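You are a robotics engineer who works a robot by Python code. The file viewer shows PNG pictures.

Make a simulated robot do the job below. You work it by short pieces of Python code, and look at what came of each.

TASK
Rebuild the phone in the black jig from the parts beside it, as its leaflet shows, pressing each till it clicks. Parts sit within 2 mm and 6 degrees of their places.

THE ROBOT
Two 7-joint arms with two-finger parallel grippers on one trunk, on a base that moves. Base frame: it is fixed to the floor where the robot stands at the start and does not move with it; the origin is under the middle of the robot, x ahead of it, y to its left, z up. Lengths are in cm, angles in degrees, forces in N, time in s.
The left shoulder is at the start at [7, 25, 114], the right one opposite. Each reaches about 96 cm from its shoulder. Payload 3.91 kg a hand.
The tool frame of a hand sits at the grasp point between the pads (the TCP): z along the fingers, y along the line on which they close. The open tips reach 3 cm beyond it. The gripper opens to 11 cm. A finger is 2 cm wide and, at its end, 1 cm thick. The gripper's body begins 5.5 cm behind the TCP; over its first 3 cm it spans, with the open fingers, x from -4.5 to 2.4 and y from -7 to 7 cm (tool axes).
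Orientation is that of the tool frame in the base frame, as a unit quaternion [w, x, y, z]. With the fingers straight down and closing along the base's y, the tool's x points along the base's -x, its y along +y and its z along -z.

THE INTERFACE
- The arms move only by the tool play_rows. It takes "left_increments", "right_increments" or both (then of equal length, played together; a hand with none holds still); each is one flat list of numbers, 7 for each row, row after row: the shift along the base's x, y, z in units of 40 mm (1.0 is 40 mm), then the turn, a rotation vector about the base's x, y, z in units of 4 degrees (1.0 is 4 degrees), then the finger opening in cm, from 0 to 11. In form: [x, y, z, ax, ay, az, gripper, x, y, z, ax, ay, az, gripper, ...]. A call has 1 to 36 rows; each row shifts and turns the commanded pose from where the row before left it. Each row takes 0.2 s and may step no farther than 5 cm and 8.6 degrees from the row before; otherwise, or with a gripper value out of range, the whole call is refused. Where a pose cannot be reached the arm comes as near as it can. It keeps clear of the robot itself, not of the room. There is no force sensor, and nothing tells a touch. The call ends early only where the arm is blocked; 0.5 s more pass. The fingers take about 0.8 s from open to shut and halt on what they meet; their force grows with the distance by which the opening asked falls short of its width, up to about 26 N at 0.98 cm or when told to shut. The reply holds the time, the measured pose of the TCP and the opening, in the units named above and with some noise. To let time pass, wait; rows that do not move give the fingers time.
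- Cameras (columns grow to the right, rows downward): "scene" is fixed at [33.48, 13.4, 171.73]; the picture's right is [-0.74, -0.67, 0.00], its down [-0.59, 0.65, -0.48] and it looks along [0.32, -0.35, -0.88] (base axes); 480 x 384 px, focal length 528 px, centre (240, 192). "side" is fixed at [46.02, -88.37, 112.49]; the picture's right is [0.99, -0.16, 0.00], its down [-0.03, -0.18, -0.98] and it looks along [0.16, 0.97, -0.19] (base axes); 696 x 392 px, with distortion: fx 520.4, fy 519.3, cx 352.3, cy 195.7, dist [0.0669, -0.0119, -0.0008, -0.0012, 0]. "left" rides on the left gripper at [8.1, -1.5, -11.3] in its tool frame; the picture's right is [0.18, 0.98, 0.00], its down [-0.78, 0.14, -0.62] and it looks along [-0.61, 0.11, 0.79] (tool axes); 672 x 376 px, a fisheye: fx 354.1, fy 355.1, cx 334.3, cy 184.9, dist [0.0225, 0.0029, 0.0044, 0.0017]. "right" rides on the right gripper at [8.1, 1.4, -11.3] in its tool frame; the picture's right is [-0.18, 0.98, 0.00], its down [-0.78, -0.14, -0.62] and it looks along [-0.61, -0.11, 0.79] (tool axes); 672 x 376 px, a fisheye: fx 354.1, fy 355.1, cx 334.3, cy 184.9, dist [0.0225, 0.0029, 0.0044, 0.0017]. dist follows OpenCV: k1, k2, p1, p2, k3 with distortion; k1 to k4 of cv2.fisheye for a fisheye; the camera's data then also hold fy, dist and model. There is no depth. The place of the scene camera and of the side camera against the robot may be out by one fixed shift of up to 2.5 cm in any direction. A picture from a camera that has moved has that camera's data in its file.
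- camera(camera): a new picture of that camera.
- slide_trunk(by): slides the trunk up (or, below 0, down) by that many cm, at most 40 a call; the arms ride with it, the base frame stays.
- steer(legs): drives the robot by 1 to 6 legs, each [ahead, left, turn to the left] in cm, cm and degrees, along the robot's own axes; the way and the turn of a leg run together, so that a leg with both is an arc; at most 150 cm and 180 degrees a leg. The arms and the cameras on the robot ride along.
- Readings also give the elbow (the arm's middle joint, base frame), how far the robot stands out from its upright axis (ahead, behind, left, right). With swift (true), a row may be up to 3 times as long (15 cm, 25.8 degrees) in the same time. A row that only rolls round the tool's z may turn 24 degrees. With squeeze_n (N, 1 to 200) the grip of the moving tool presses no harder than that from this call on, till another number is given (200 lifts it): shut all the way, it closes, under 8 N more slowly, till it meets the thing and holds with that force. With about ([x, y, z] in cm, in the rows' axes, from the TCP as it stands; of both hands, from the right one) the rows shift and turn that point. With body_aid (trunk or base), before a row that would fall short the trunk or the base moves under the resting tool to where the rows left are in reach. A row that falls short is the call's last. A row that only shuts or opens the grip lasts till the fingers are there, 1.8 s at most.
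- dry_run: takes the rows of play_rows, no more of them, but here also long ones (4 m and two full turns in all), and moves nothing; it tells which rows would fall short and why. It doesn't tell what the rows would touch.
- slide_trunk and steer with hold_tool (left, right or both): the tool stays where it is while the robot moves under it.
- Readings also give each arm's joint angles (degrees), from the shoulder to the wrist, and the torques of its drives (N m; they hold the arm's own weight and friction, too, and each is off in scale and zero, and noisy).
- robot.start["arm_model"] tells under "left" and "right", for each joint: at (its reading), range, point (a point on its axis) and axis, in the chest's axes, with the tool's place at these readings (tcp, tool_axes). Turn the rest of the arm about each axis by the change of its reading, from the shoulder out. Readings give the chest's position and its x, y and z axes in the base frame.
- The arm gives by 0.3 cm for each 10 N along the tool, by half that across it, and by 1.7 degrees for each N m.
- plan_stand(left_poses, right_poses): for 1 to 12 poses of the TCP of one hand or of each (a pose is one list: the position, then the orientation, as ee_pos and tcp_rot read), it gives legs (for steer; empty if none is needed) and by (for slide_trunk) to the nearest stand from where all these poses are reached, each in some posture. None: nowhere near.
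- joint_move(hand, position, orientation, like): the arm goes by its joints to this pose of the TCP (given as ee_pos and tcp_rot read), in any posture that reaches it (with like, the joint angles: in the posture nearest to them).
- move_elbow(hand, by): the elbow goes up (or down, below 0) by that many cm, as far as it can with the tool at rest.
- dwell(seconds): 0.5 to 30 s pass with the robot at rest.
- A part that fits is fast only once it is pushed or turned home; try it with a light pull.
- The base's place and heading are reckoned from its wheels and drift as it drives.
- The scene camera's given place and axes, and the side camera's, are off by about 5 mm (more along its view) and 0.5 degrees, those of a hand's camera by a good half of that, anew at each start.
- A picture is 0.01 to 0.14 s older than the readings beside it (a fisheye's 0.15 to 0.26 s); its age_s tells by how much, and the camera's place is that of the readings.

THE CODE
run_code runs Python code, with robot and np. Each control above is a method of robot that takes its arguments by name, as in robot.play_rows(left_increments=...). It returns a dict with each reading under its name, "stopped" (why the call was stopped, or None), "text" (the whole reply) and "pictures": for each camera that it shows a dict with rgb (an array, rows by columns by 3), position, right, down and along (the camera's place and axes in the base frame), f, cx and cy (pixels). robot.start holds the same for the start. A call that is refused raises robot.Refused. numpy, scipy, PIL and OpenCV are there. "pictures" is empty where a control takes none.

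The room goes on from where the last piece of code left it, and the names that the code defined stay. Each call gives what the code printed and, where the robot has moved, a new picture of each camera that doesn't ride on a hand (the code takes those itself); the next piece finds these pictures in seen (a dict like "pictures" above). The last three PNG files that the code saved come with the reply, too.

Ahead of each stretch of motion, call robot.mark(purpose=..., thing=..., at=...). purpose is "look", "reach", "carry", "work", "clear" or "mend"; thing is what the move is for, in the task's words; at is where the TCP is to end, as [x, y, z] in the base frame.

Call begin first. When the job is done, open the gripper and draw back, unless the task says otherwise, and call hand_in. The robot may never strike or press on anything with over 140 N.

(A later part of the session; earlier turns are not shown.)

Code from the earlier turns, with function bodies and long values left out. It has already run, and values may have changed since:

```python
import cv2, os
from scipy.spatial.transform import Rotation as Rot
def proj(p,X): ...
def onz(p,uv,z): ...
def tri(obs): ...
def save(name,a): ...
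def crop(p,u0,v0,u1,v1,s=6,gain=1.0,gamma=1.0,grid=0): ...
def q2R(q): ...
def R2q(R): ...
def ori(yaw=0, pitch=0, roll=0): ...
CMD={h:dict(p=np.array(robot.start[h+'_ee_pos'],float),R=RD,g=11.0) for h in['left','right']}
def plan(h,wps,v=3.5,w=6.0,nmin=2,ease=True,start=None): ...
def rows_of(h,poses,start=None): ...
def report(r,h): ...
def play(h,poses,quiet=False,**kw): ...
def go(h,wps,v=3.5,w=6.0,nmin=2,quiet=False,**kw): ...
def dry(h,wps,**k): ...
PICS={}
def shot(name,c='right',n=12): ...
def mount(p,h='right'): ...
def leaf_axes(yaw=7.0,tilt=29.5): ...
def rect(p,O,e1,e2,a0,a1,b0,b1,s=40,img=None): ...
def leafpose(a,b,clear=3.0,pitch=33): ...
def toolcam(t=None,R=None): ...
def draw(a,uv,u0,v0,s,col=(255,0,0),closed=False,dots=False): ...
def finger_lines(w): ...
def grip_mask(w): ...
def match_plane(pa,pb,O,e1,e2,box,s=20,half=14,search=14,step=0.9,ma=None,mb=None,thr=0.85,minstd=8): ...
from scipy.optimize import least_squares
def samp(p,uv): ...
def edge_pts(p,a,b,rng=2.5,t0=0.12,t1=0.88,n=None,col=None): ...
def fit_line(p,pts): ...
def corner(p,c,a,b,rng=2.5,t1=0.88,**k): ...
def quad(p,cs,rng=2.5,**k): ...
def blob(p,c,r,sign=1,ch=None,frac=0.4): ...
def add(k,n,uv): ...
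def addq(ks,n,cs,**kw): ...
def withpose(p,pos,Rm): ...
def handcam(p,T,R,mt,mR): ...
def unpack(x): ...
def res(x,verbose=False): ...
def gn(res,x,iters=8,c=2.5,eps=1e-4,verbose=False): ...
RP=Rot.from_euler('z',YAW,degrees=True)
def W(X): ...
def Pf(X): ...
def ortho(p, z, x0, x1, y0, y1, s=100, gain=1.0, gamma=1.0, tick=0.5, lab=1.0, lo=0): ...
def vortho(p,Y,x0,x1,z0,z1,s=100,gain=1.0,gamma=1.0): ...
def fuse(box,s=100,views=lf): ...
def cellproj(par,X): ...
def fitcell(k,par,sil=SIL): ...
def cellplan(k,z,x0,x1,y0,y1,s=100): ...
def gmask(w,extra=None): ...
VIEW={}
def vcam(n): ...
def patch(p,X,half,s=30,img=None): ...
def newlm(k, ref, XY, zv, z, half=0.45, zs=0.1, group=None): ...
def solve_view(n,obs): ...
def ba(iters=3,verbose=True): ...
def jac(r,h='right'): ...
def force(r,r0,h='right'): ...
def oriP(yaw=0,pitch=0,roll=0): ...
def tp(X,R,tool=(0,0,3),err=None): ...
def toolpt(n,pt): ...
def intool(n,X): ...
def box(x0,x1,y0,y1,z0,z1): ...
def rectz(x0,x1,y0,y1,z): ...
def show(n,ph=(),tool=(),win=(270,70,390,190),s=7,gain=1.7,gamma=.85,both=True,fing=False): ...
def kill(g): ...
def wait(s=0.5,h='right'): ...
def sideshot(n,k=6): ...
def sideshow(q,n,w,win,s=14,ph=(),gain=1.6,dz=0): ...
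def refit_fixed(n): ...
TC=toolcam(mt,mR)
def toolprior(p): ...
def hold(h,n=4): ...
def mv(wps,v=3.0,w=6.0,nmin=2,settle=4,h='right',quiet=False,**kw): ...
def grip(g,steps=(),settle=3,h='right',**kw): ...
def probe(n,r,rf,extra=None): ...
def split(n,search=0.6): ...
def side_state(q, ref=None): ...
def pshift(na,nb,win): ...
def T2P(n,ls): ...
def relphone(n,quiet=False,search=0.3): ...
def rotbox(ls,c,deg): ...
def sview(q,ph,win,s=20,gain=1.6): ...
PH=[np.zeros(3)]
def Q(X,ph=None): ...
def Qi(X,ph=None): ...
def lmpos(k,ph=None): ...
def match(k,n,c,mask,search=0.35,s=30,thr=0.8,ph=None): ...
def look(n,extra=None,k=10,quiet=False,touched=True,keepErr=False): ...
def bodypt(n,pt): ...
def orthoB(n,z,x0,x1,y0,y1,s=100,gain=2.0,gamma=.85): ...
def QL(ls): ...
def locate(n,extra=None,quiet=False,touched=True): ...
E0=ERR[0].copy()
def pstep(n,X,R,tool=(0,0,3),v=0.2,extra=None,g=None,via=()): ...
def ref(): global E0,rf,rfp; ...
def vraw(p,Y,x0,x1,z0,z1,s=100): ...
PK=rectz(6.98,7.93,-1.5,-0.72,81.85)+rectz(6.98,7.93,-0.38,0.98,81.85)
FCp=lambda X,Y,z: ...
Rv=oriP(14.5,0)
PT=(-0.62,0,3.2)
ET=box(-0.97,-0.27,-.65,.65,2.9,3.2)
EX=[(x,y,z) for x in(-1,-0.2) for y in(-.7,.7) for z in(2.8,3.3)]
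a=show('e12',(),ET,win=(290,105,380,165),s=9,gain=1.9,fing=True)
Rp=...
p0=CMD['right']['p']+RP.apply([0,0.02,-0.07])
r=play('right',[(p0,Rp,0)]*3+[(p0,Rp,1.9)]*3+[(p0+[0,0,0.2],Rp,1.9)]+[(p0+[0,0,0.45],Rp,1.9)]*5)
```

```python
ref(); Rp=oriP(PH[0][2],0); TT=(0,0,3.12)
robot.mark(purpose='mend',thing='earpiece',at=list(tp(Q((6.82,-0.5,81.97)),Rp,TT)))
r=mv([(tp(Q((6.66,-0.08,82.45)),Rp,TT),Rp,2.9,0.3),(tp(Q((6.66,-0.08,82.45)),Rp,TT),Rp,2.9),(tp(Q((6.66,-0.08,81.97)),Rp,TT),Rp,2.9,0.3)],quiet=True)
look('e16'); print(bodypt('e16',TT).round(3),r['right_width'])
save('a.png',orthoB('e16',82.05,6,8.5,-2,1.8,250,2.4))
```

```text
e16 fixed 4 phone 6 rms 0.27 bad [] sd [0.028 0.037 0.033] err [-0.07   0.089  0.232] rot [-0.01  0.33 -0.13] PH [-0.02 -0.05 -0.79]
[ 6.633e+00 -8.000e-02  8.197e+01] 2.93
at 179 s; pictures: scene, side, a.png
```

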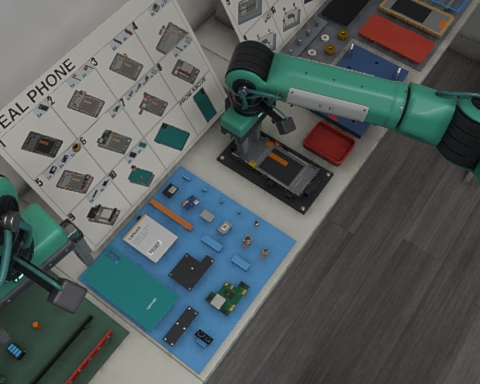

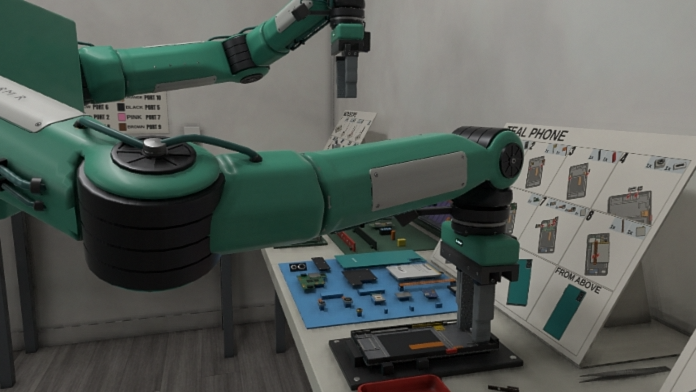

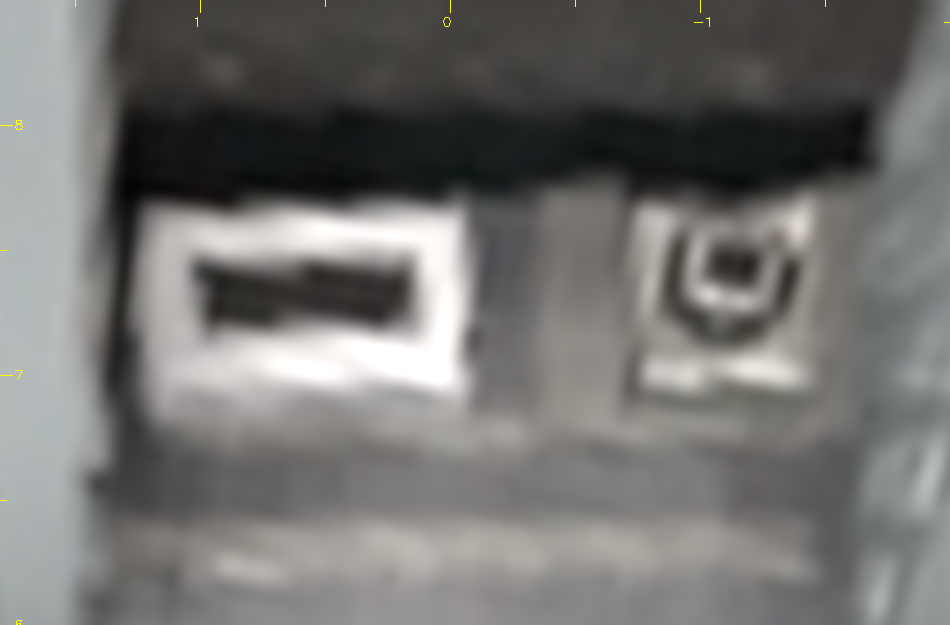

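```python
ref()
r=pstep('e17',(6.79,-0.5,81.97),Rp,TT,v=0.15)
save('a.png',orthoB('e17',82.05,6,8.5,-2,1.8,250,2.4))
```

```text
e17 cmd [ 6.79 -0.5  81.97] F [ 0.5  0.4 -0. ] pt on body [ 6.731 -0.502 81.991] read gave [ 0.03 -0.09 -0.11] w 2.93 PH [-0.01 -0.06 -0.86]
at 181 s; pictures: scene, side, a.png
```

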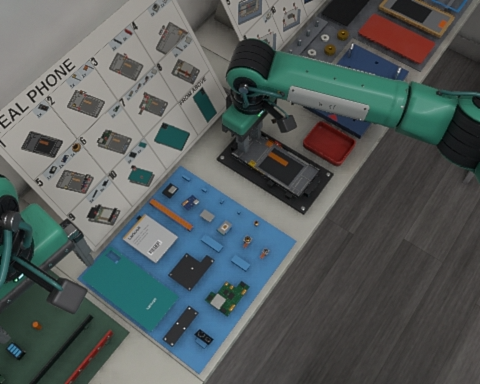

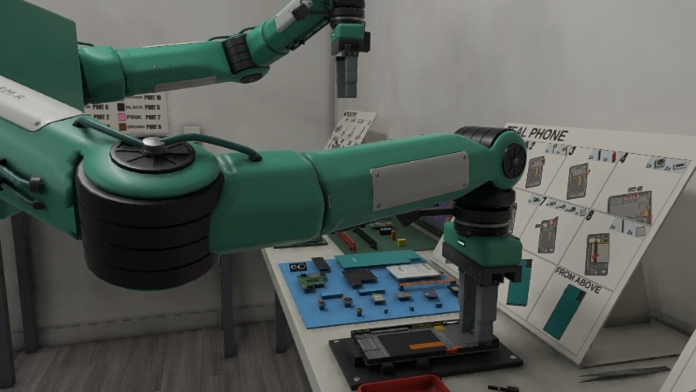

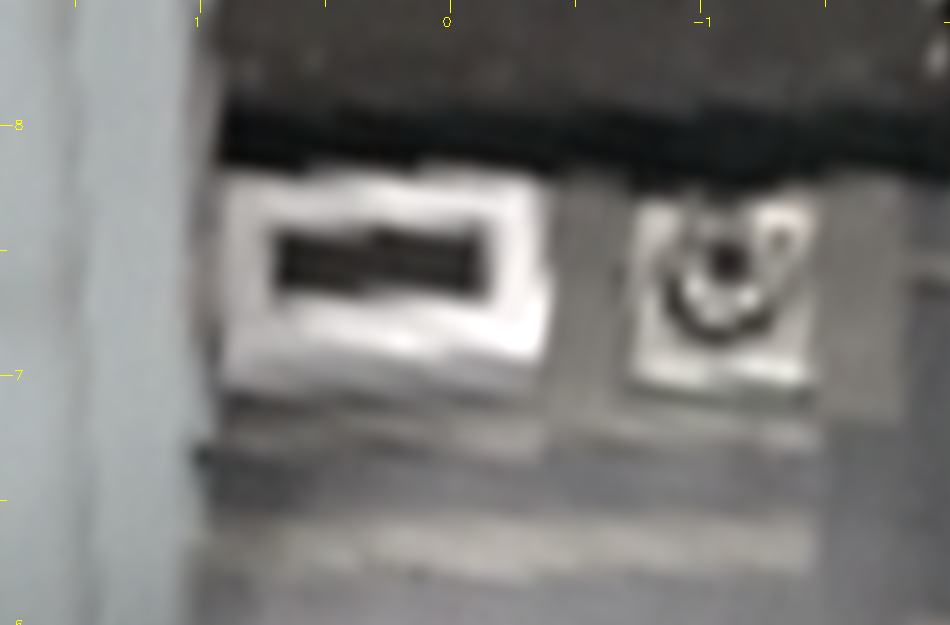

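```python
FP=(-0.62,-1.08,3.12)
robot.mark(purpose='work',thing='earpiece',at=list(tp(Q((7.4,0.3,81.95)),Rp,FP)))
r=mv([(tp(Q((6.76,-0.4,82.15)),Rp,TT,err=E0),Rp,2.9,0.25),(tp(Q((6.76,-0.3,82.55)),Rp,TT,err=E0),Rp,2.9,0.4),(tp(Q((7.38,0.3,82.55)),Rp,FP,err=E0),Rp,1.2,0.6)],settle=2,quiet=True)
r=pstep('e18',(7.38,0.3,81.45),Rp,FP,v=0.25)
q=sideshot('side_e18',10); print(side_state(q))
save('a.png',orthoB('e18',82.05,6,8.5,-2,2.5,220,2.4))
```

```text
e18 cmd [ 7.38  0.3  81.45] F [-2.7 -0.9  8.6] pt on body [ 7.319  0.087 81.924] read gave [-0.01 -0.16  0.46] w 1.22 PH [-0.01  0.03 -0.12] 
{'Lnear': 0.016, 'Lmid': 0.016, 'Lfar': 0.007, 'Rnear': 0.023, 'Rfar': 0.027, 'matedge': 0.0}
at 185 s; pictures: scene, side, a.png
```

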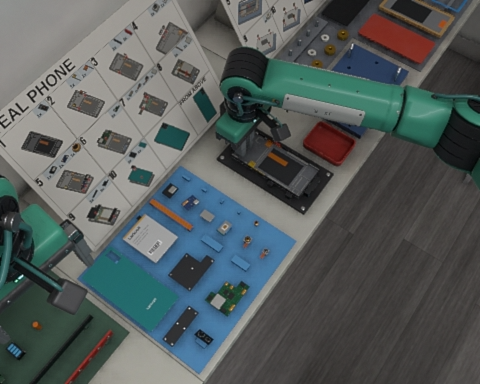

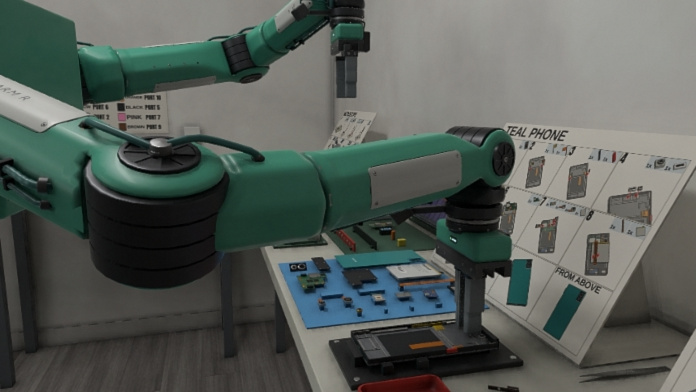

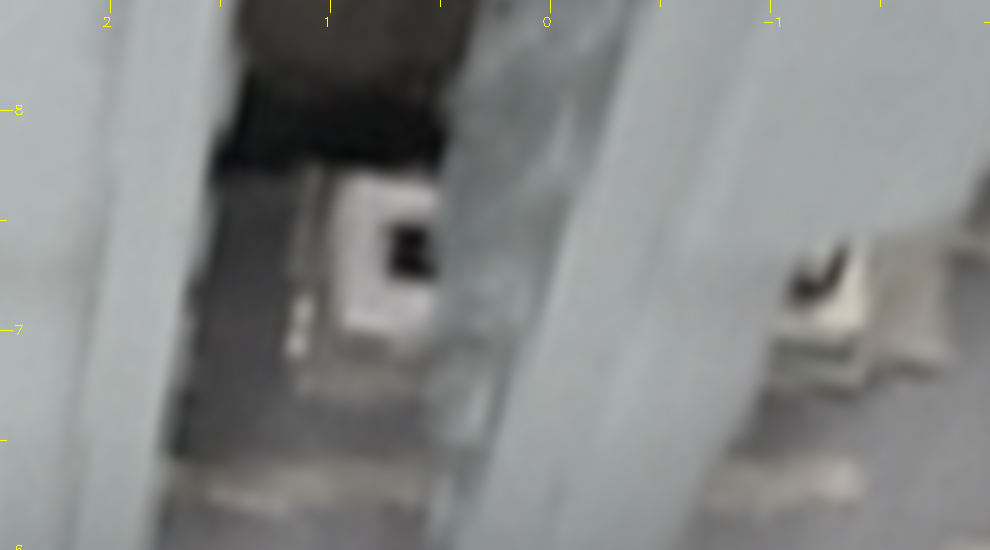

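```python
R=oriP(0,0)
robot.mark(purpose='clear',thing='earpiece',at=list(tp((7.2,4.0,83.6),R)))
r=mv([(tp(Q((7.38,0.3,82.6)),Rp,FP,err=E0),Rp,None,0.6),(tp((7.2,4.2,83.6),R),R,2.0,2.0)])
look('e19')
save('a.png',np.vstack([orthoB(n,82.05,6.2,8.3,-2,1.8,250,2.4) for n in('e17','e19')]))
save('b.png',np.hstack([ortho(vcam(n),81.1,6.5,15,14.5,19,90,1.5,.9) for n in('m1','f4','e19')]))
save('c.png',np.vstack([orthoB(n,81.85,-8.6,-5,-4.2,4.2,130,2.2) for n in('ph1','e7','f1')]))
```

```text
right t 188.2 pos [ 72.15 -26.83  86.66] err [-0.19  0.15  0.29] rot err [ 0.12 -0.11 -0.01] w 1.93 stopped None
e19 fixed 8 phone 8 rms 0.36 bad ['shFL', 'spFL', 'spFR'] sd [0.017 0.021 0.021] err [-0.114  0.111  0.193] rot [ 0.05 -0.13  0.04] PH [0.01 0.07 0.03]
at 188 s; pictures: scene, side, a.png, b.png, c.png
```

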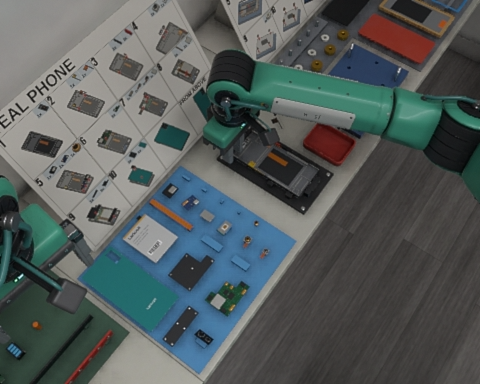

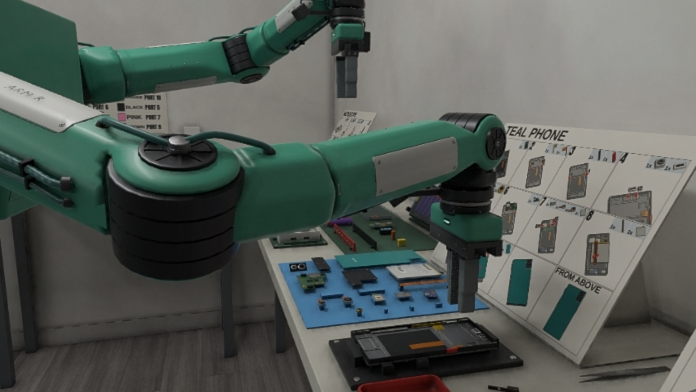

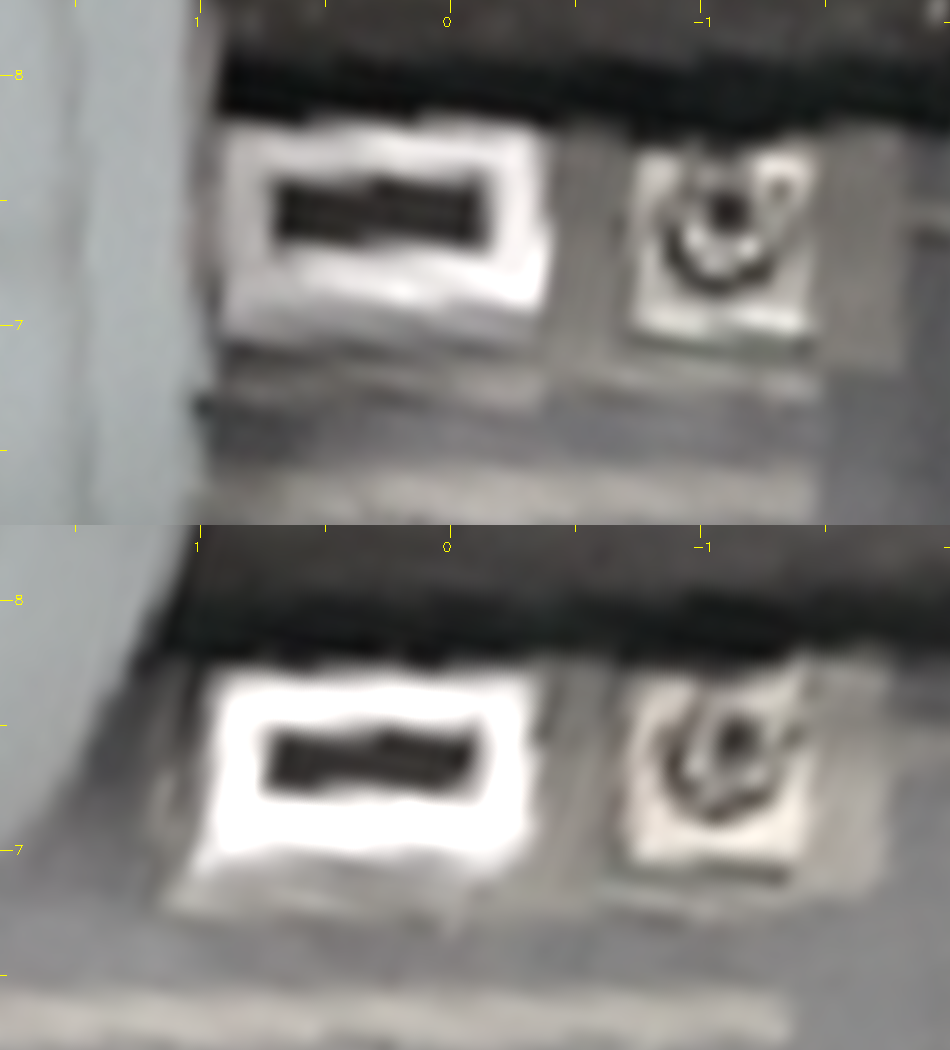

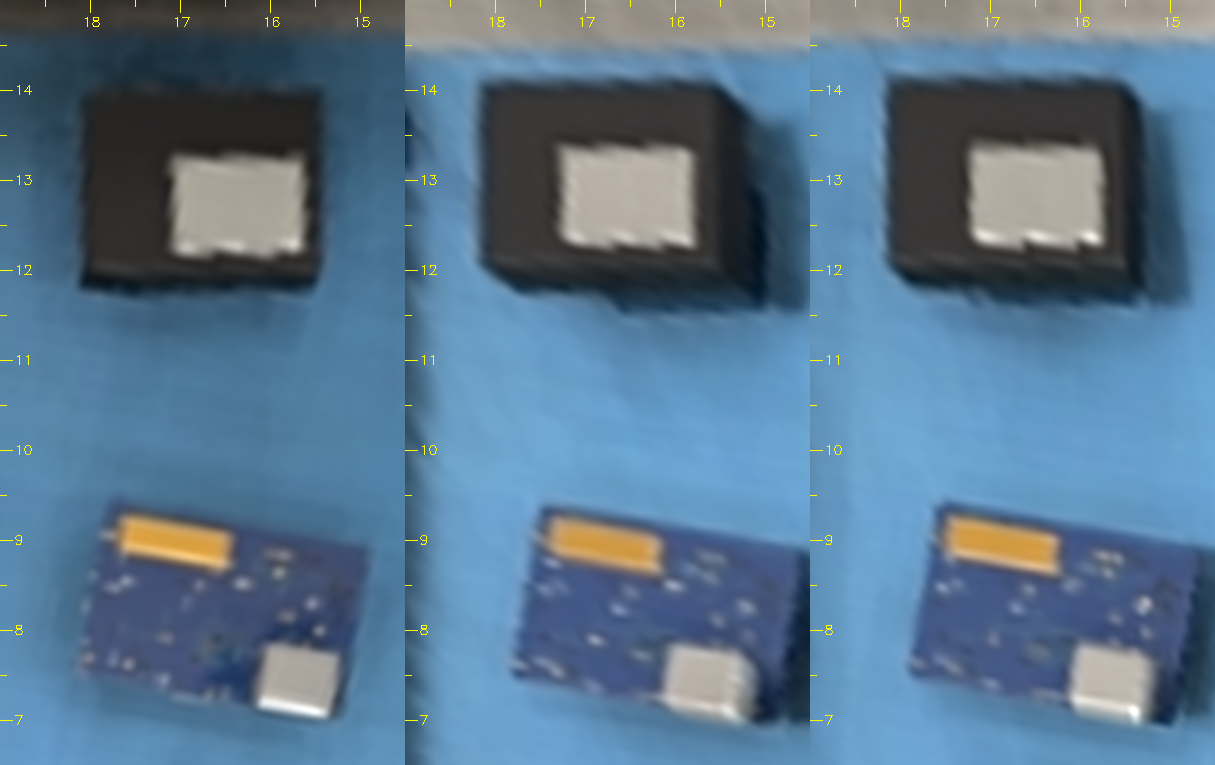

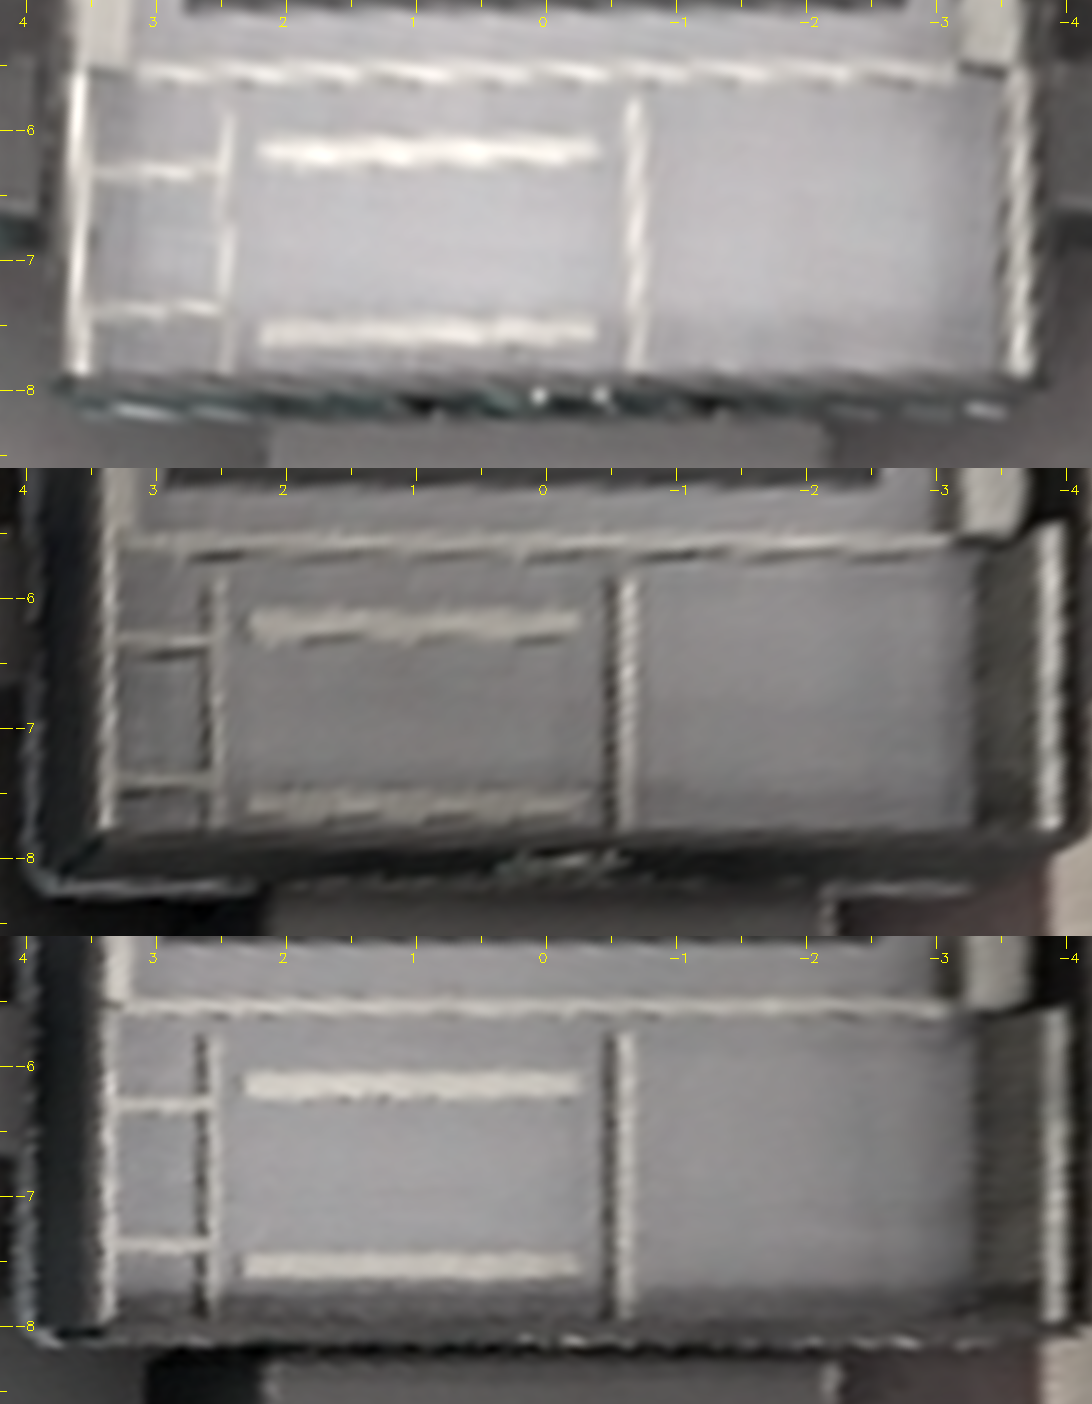

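```python
robot.mark(purpose='reach',thing='speaker',at=list(tp((13.03,16.78,81.1),R)))
r=mv([(tp((12.0,14.8,83.3),R),R,3.6),(tp((13.0,16.78,82.2),R),R,3.6,1.5)],v=3.2)
look('s1')
save('a.png',np.hstack([ortho(vcam(n),81.2,11.3,14.8,14.8,18.8,190,2.2,.8) for n in('s1','m1')]))
save('b.png',crop(PICS['s1'],0,0,672,376,2,1.3,.9,grid=50))
```

```text
right t 190.7 pos [ 76.62 -13.78  85.48] err [-0.18  0.08  0.47] rot err [-0.01  0.23  0.11] w 3.6 stopped None
s1 fixed 8 phone 1 rms 0.51 bad [] sd [0.017 0.012 0.03 ] err [-0.094  0.131  0.249] rot [-0.1   0.23  0.11] PH [0.01 0.07 0.03]
at 191 s; pictures: scene, side, a.png, b.png
```

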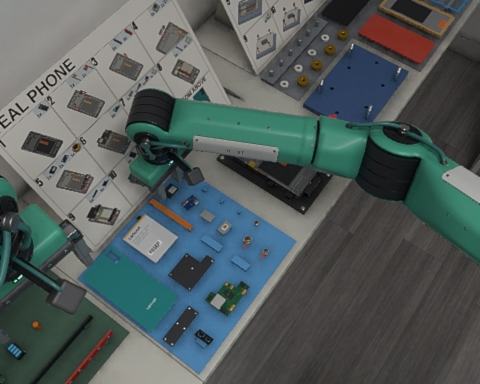

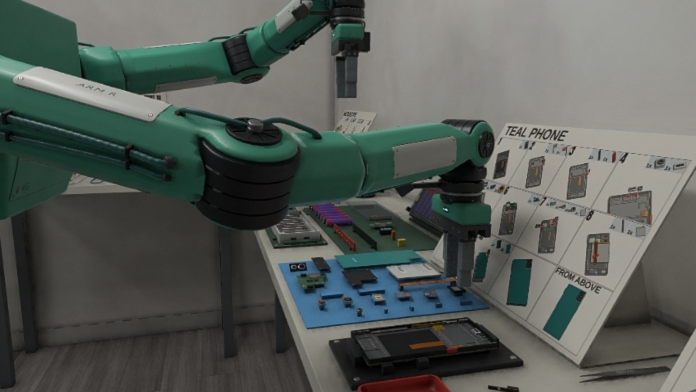

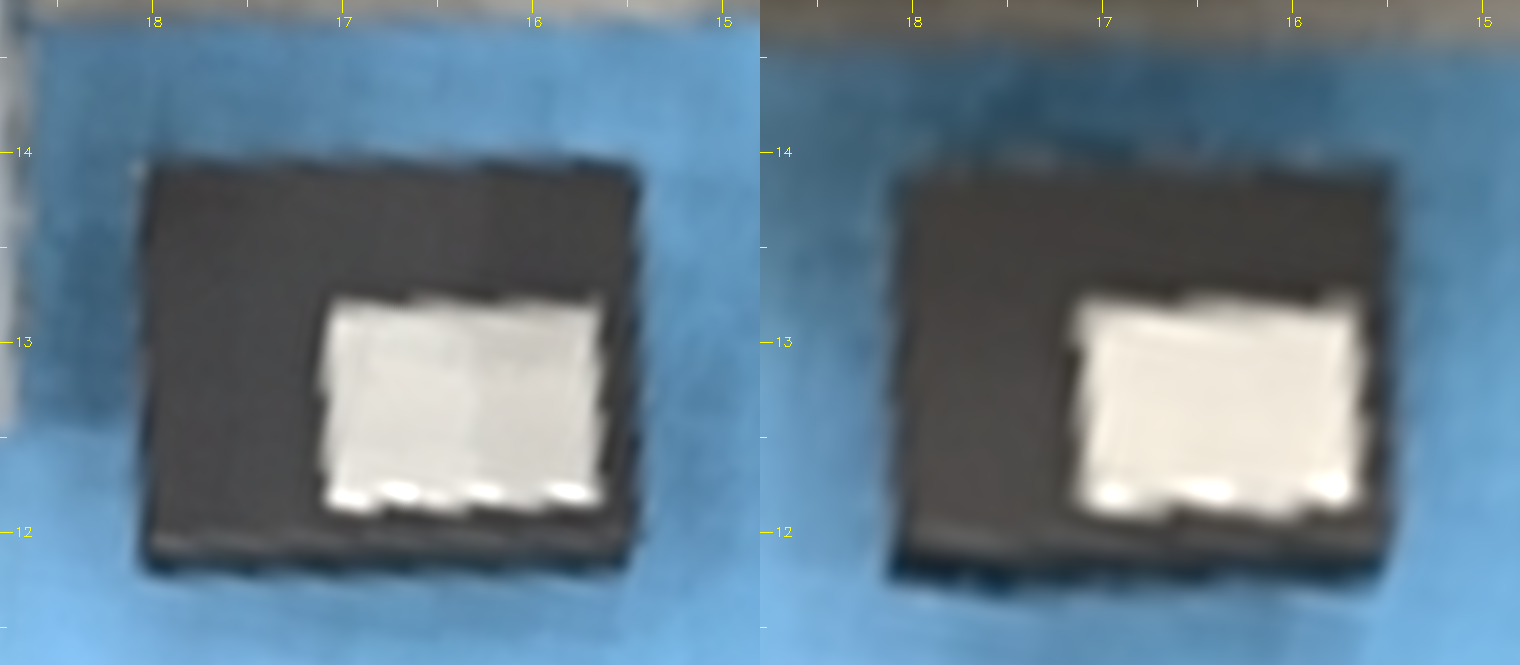

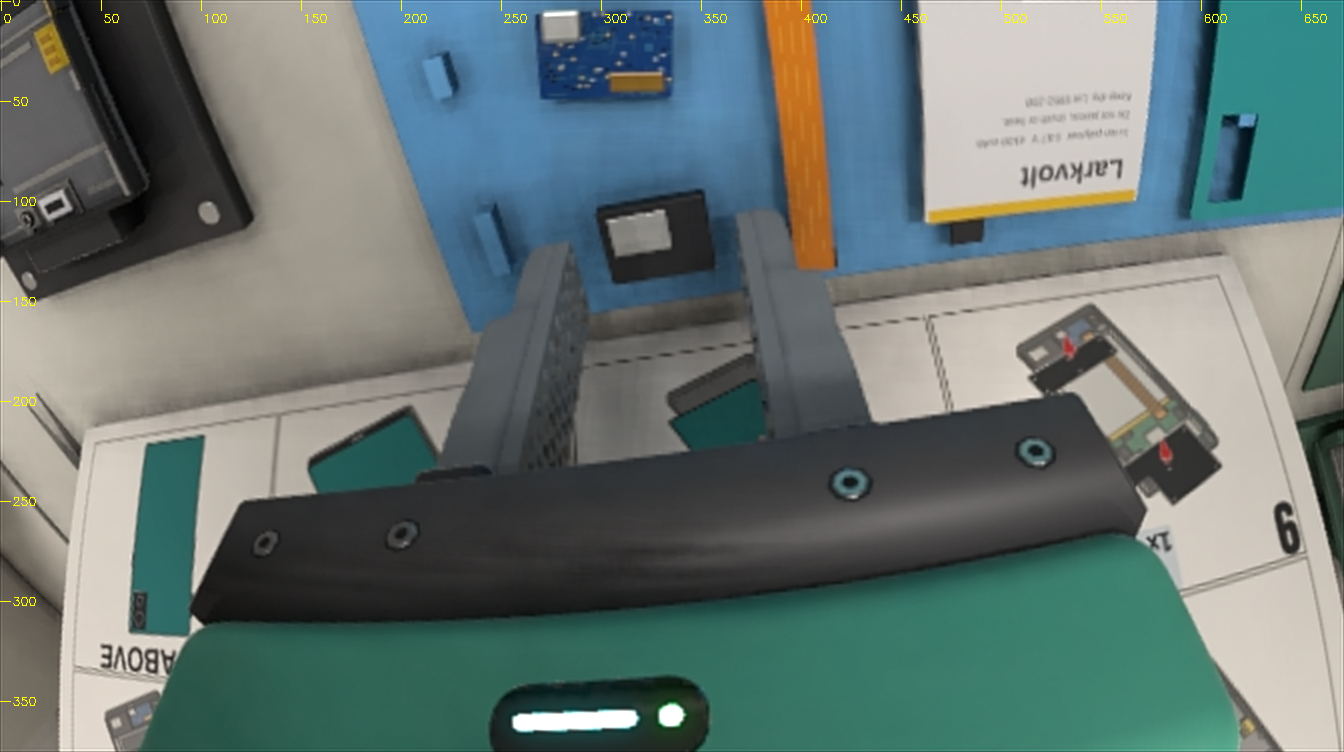

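```python
r=mv([(tp((12.93,16.75,80.99),R,TT),R,3.2)],v=0.7,settle=3,quiet=True)
look('s2'); print(intool('s2',(12.93,16.75,81.17)).round(2))
ST=box(-1,1,-1.32,1.32,2.94,3.3)
save('a.png',show('s2',(),ST,win=(275,90,385,170),s=7,gain=2.0,fing=True))
```

```text
s2 fixed 8 phone 1 rms 0.53 bad [] sd [0.015 0.01  0.028] err [-0.088  0.181  0.161] rot [ 0.13 -0.01 -0.02] PH [0.01 0.07 0.03]
[ 0.01 -0.06  2.85]
at 193 s; pictures: scene, side, a.png
```

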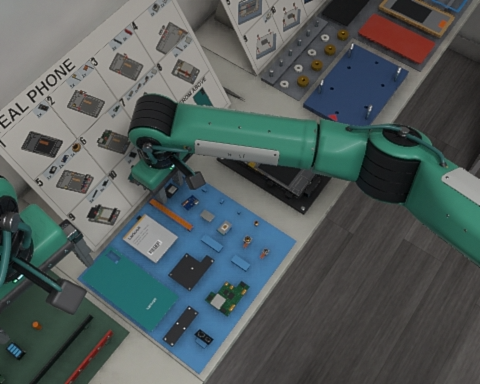

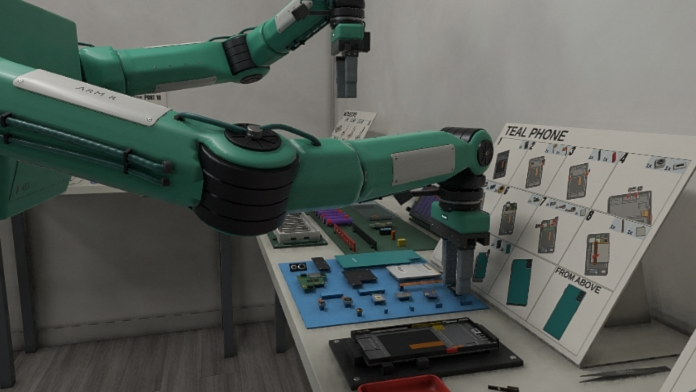

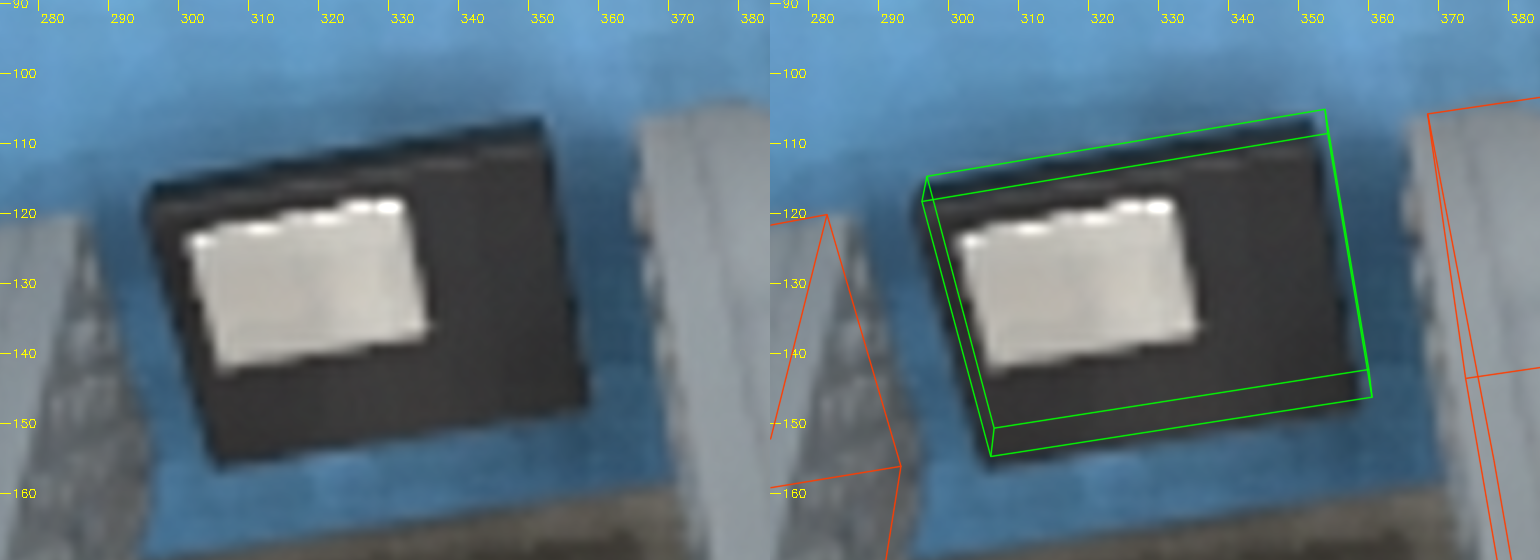

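```python
p0=CMD['right']['p']+RP.apply([0,-0.04,0.08])
r=play('right',[(p0,R,3.2)]*2+[(p0,R,0)]*4,squeeze_n=7)
kill('speaker')
shot('s3',n=8); VIEW['s3']=dict(VIEW['s2'],w=r['right_width']+0.2)
ST=box(-1,1,-1.31,1.31,2.9,3.25); PT=(0,0,3.25); EX=[(x,y,z) for x in(-1.1,1.1) for y in(-1.4,1.4) for z in(2.8,3.3)]
a=show('s3',(),ST,win=(275,90,385,170),s=7,gain=2.0,fing=True)
if 2.4<r['right_width']<2.75:
    Rp=oriP(0,0)
    robot.mark(purpose='carry',thing='speaker',at=list(tp(Q((-6.83,-2.1,82.15)),Rp,PT)))
    r=mv([(tp((12.9,16.7,81.8),R,PT),R,None,1.0),(tp((11,14.5,83.2),R,PT),R,None,2.5),(tp(Q((-6.0,-1.3,83.2)),Rp,PT),Rp,None,3.8),(tp(Q((-6.83,-2.1,82.65)),Rp,PT),Rp,None,1.0)])
    look('s4',extra=EX); print('part',bodypt('s4',PT).round(3))
    BAY=rectz(-7.93,-5.75,-3.5,-0.75,81.85)
    save('a.png',np.vstack([a,show('s4',QL(BAY),ST,win=(275,90,385,170),s=7,gain=2.2,fing=True)]))
    save('b.png',crop(PICS['s4'],0,0,672,376,2,1.3,.9,grid=50))
else: save('a.png',a)
```

```text
right t 195.0 pos [ 76.54 -13.95  84.33] err [-0.18  0.01  0.39] rot err [-0.11 -0.01 -0.01] w 2.64 stopped None
right t 198.7 pos [ 58.99 -34.75  86.17] err [-0.12  0.02  0.43] rot err [-0.11 -0.01 -0.01] w 2.64 stopped None
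s4 fixed 9 phone 4 rms 0.32 bad [] sd [0.017 0.015 0.029] err [-0.196  0.096  0.285] rot [-0.03  0.01  0.  ] PH [0.02 0.06 0.06]
part [-6.942 -2.171 82.774]
at 199 s; pictures: scene, side, a.png, b.png
```

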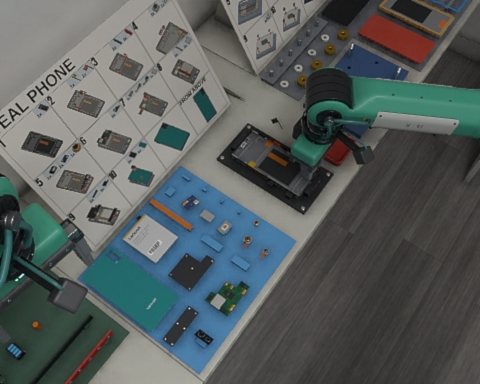

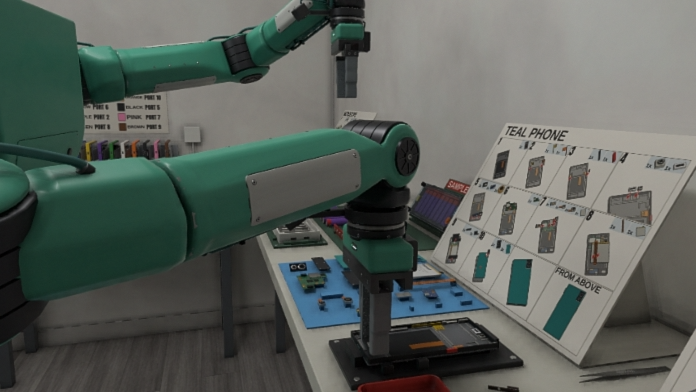

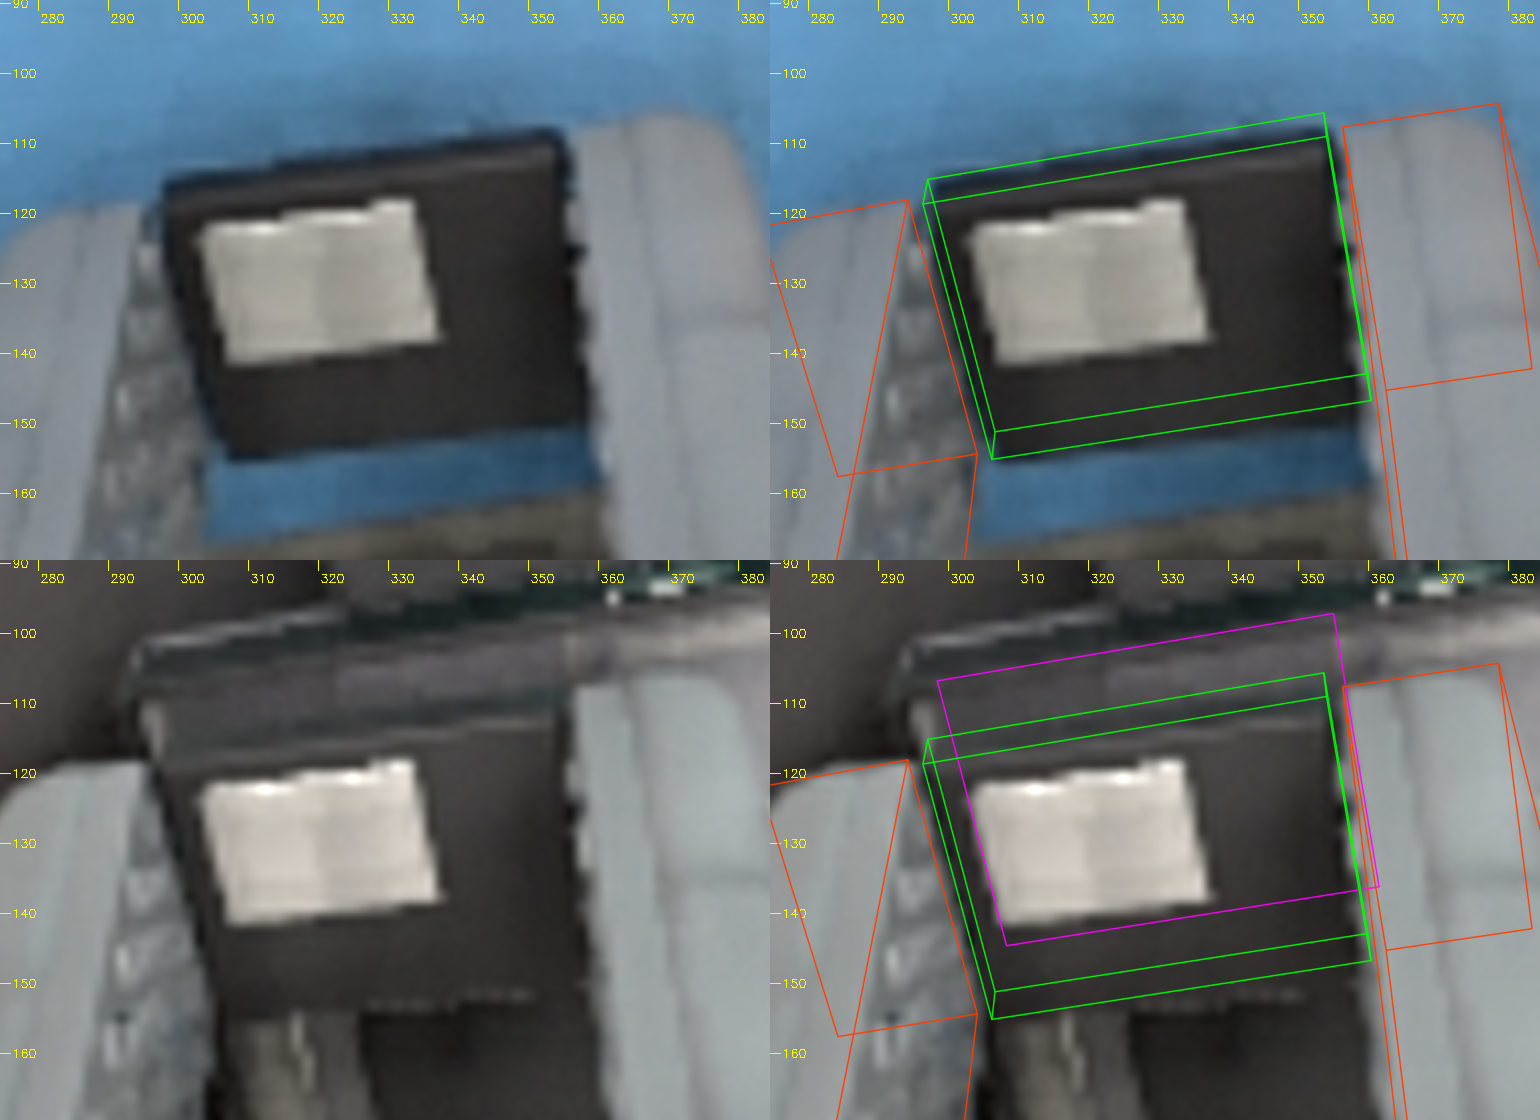

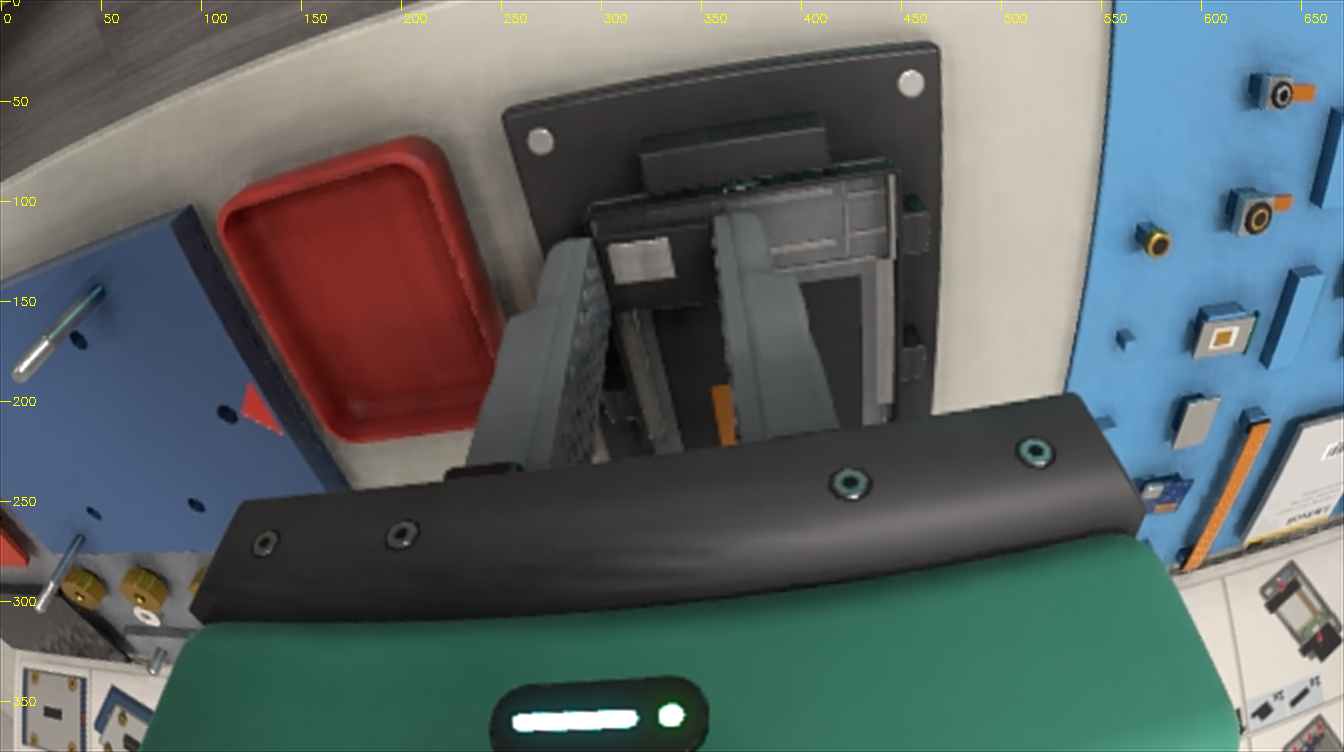

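```python
def inhand(nref,n,Xc,hx,hy,yaw=0,s=25,prior=(0.05,0.15,0.3,10,3,1.5),m=None,x0=None,verbose=True):
    # plane patch centred at phone point Xc (half sizes hx,hy, turned by yaw) as seen in nref -> its pose in the tool in view n
    gx,gy=np.meshgrid(np.arange(-hx,hx+1e-6,1/s),np.arange(-hy,hy+1e-6,1/s),indexing='ij'); Rz=Rot.from_euler('z',yaw,degrees=True)
    L=Rz.apply(np.stack([gx,gy,0*gx],-1).reshape(-1,3)); P=W(np.array(Xc)+L)
    def sam(img,uv): return cv2.remap(np.asarray(img,np.float32),uv[:,0].reshape(gx.shape).astype(np.float32),uv[:,1].reshape(gx.shape).astype(np.float32),cv2.INTER_CUBIC)
    def nrm(a):
        a=np.sqrt(np.maximum(a,0)); a=cv2.GaussianBlur(a,(0,0),1.3)-cv2.GaussianBlur(a,(0,0),7); return a/np.sqrt((a[M]**2).mean())
    vr=VIEW[nref]; Pt=vr['R'].inv().apply(P-vr['T']); c0=vr['R'].inv().apply(W(Xc)-vr['T'])
    M=np.ones(gx.shape,bool) if m is None else m(gx,gy)
    M&=sam(gmask(VIEW[n]['w']),proj(TC,Pt-[0,c0[1],0]))>.99
    T=nrm(sam(PICS[nref]['rgb'],proj(vcam(nref),P))); pr=np.array(prior,float); mu=np.array([0,-c0[1],0,0,0,0.])
    def f(x):
        Pn=c0+x[:3]+Rot.from_rotvec(np.radians(x[3:])).apply(Pt-c0)
        return np.concatenate([(nrm(sam(PICS[n]['rgb'],proj(TC,Pn)))-T)[M].ravel()*0.35,(x-mu)/pr])
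    def J(x):
        h=np.array([.01,.01,.02,.5,.5,.3]); return np.stack([(f(x+h*e)-f(x-h*e))/(2*(h@e)) for e in np.eye(6)],1)
    so=least_squares(f,mu if x0 is None else x0,jac=J,x_scale=[.02,.02,.05,1,1,.5]); x=so.x
    if verbose: print('centre in tool',(c0+x[:3]).round(3),'was',c0.round(3),'rot about tool xyz',x[3:].round(1),'sd',np.sqrt(np.diag(np.linalg.inv(so.jac.T@so.jac))).round(2),'rms',np.sqrt((so.fun[:-6]**2).mean()).round(3)/0.35)
    Rpart=Rot.from_rotvec(np.radians(x[3:]))*vr['R'].inv()*RP*Rz   # part axes in the tool
    return c0+x[:3],Rpart
for n in('s3','s4'): cS,RS=inhand('s2',n,(12.93,16.75,81.17),1.1,1.15)
cS,RS=inhand('s2','s3',(12.93,16.75,81.17),1.15,1.15)
def partlines(c,Rq,ls): return [c+Rq.apply(l) for l in ls]
SB=box(-1,1,-1.32,1.32,-0.36,0)
save('a.png',np.vstack([show(n,(),partlines(cS,RS,SB),win=(275,90,385,170),s=7,gain=2.2) for n in('s3','s4')]))
```

```text
centre in tool [-0.005  0.02   2.812] was [ 0.007 -0.056  2.851] rot about tool xyz [-5.3 -0.2 -0.3] sd [0.04 0.01 0.07 1.07 0.63 0.56] rms 0.22
centre in tool [-0.026  0.018  2.848] was [ 0.007 -0.056  2.851] rot about tool xyz [-4.5  0.1 -0. ] sd [0.04 0.01 0.07 1.14 0.74 0.55] rms 0.2771428571428572
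centre in tool [-0.012  0.018  2.822] was [ 0.007 -0.056  2.851] rot about tool xyz [-5.1  0.1 -0.2] sd [0.04 0.01 0.07 1.06 0.63 0.56] rms 0.22
at 199 s; pictures: a.png
```

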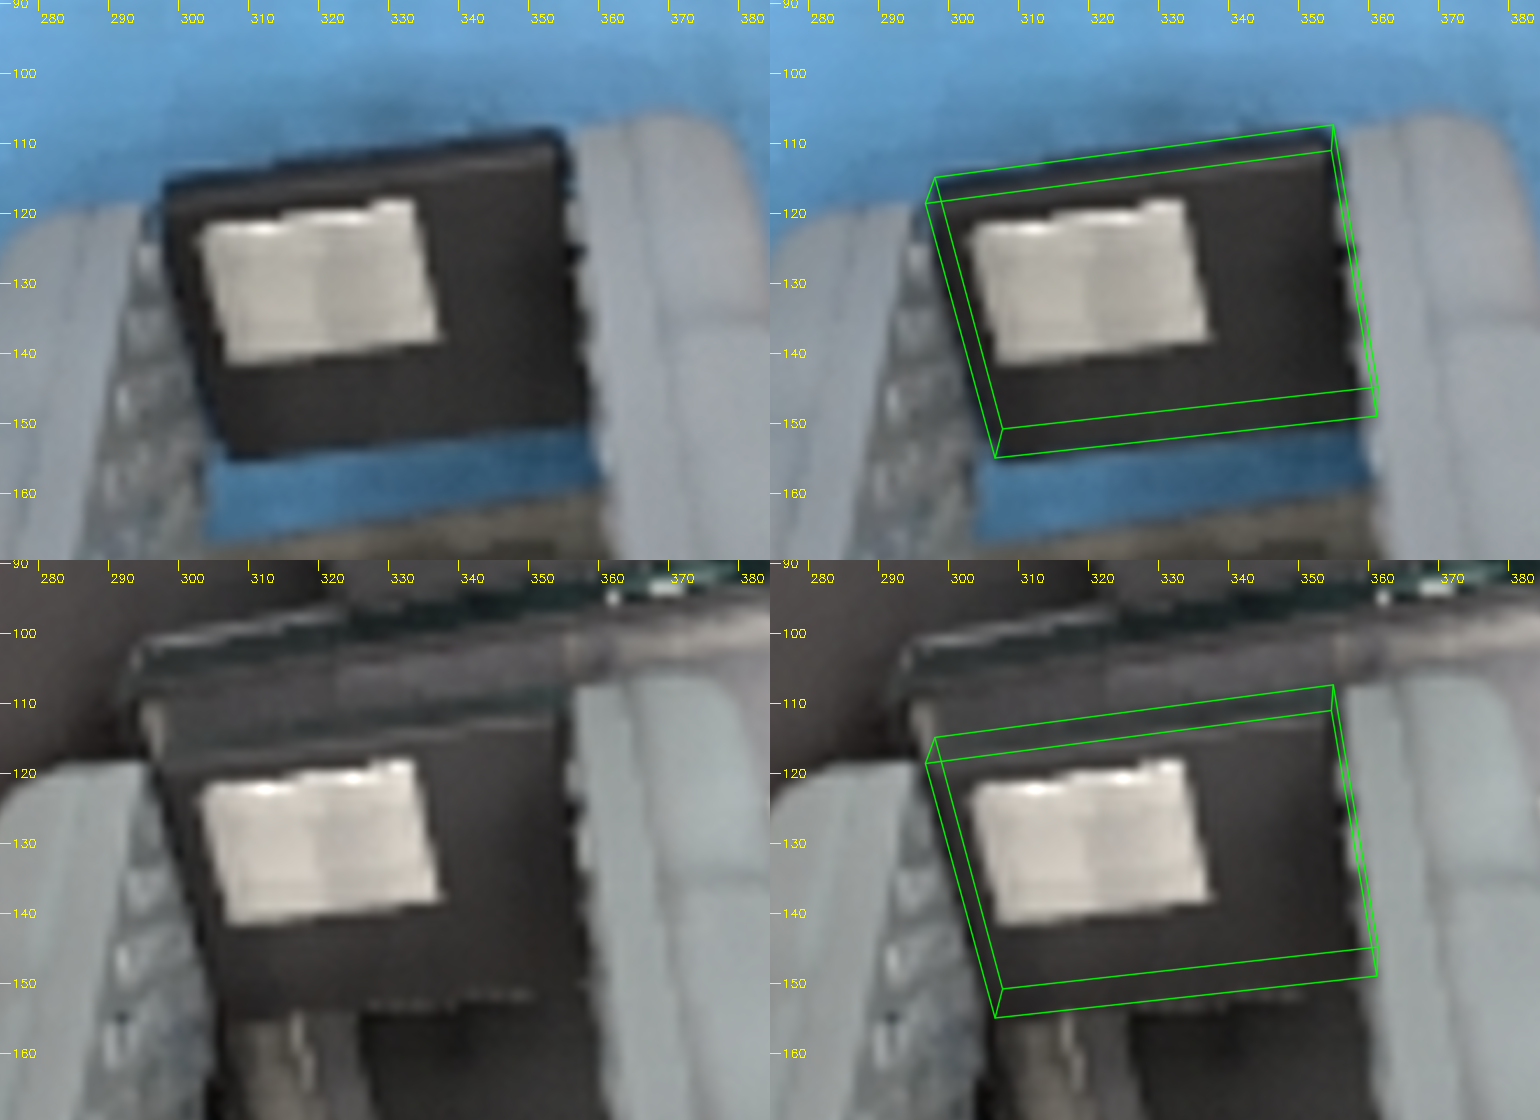

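```python
def level(Rpart,yaw=0): return RP*Rot.from_euler('z',PH[0][2]+yaw,degrees=True)*Rpart.inv()
RS=Rot.from_rotvec(np.radians([-5.3,0,0]))*oriP(0).inv()*RP
cS=np.array([-0.01,0.018,2.82]); PT=tuple(cS+RS.apply([0,0,-0.36])); Rp=level(RS); print(PT)
ref()
r=pstep('s5',(-6.83,-2.11,82.14),Rp,PT,v=0.25,extra=EX)
print('finger',bodypt('s5',(0,-1.6,3.12)).round(2),bodypt('s5',(0,2.3,3.12)).round(2))
save('a.png',show('s5',QL(BAY+rectz(-7.93,-5.6,-3.62,-3.5,82.1)),partlines(cS,RS,SB),win=(275,90,385,170),s=7,gain=2.4))
q=sideshot('side_s5')
```

```text
(np.float64(-0.01), np.float64(0.05125341148076218), np.float64(3.1784608913464494))
s5 cmd [-6.83 -2.11 82.14] F [ 0.3  0.5 -0.3] pt on body [-6.794 -2.162 82.14 ] read gave [-0.23  0.   -0.04] w 2.64 PH [0.01 0.07 0.09] 
finger [-6.81 -3.8  82.35] [-6.800e+00  8.000e-02  8.199e+01]
at 201 s; pictures: scene, side, a.png
```

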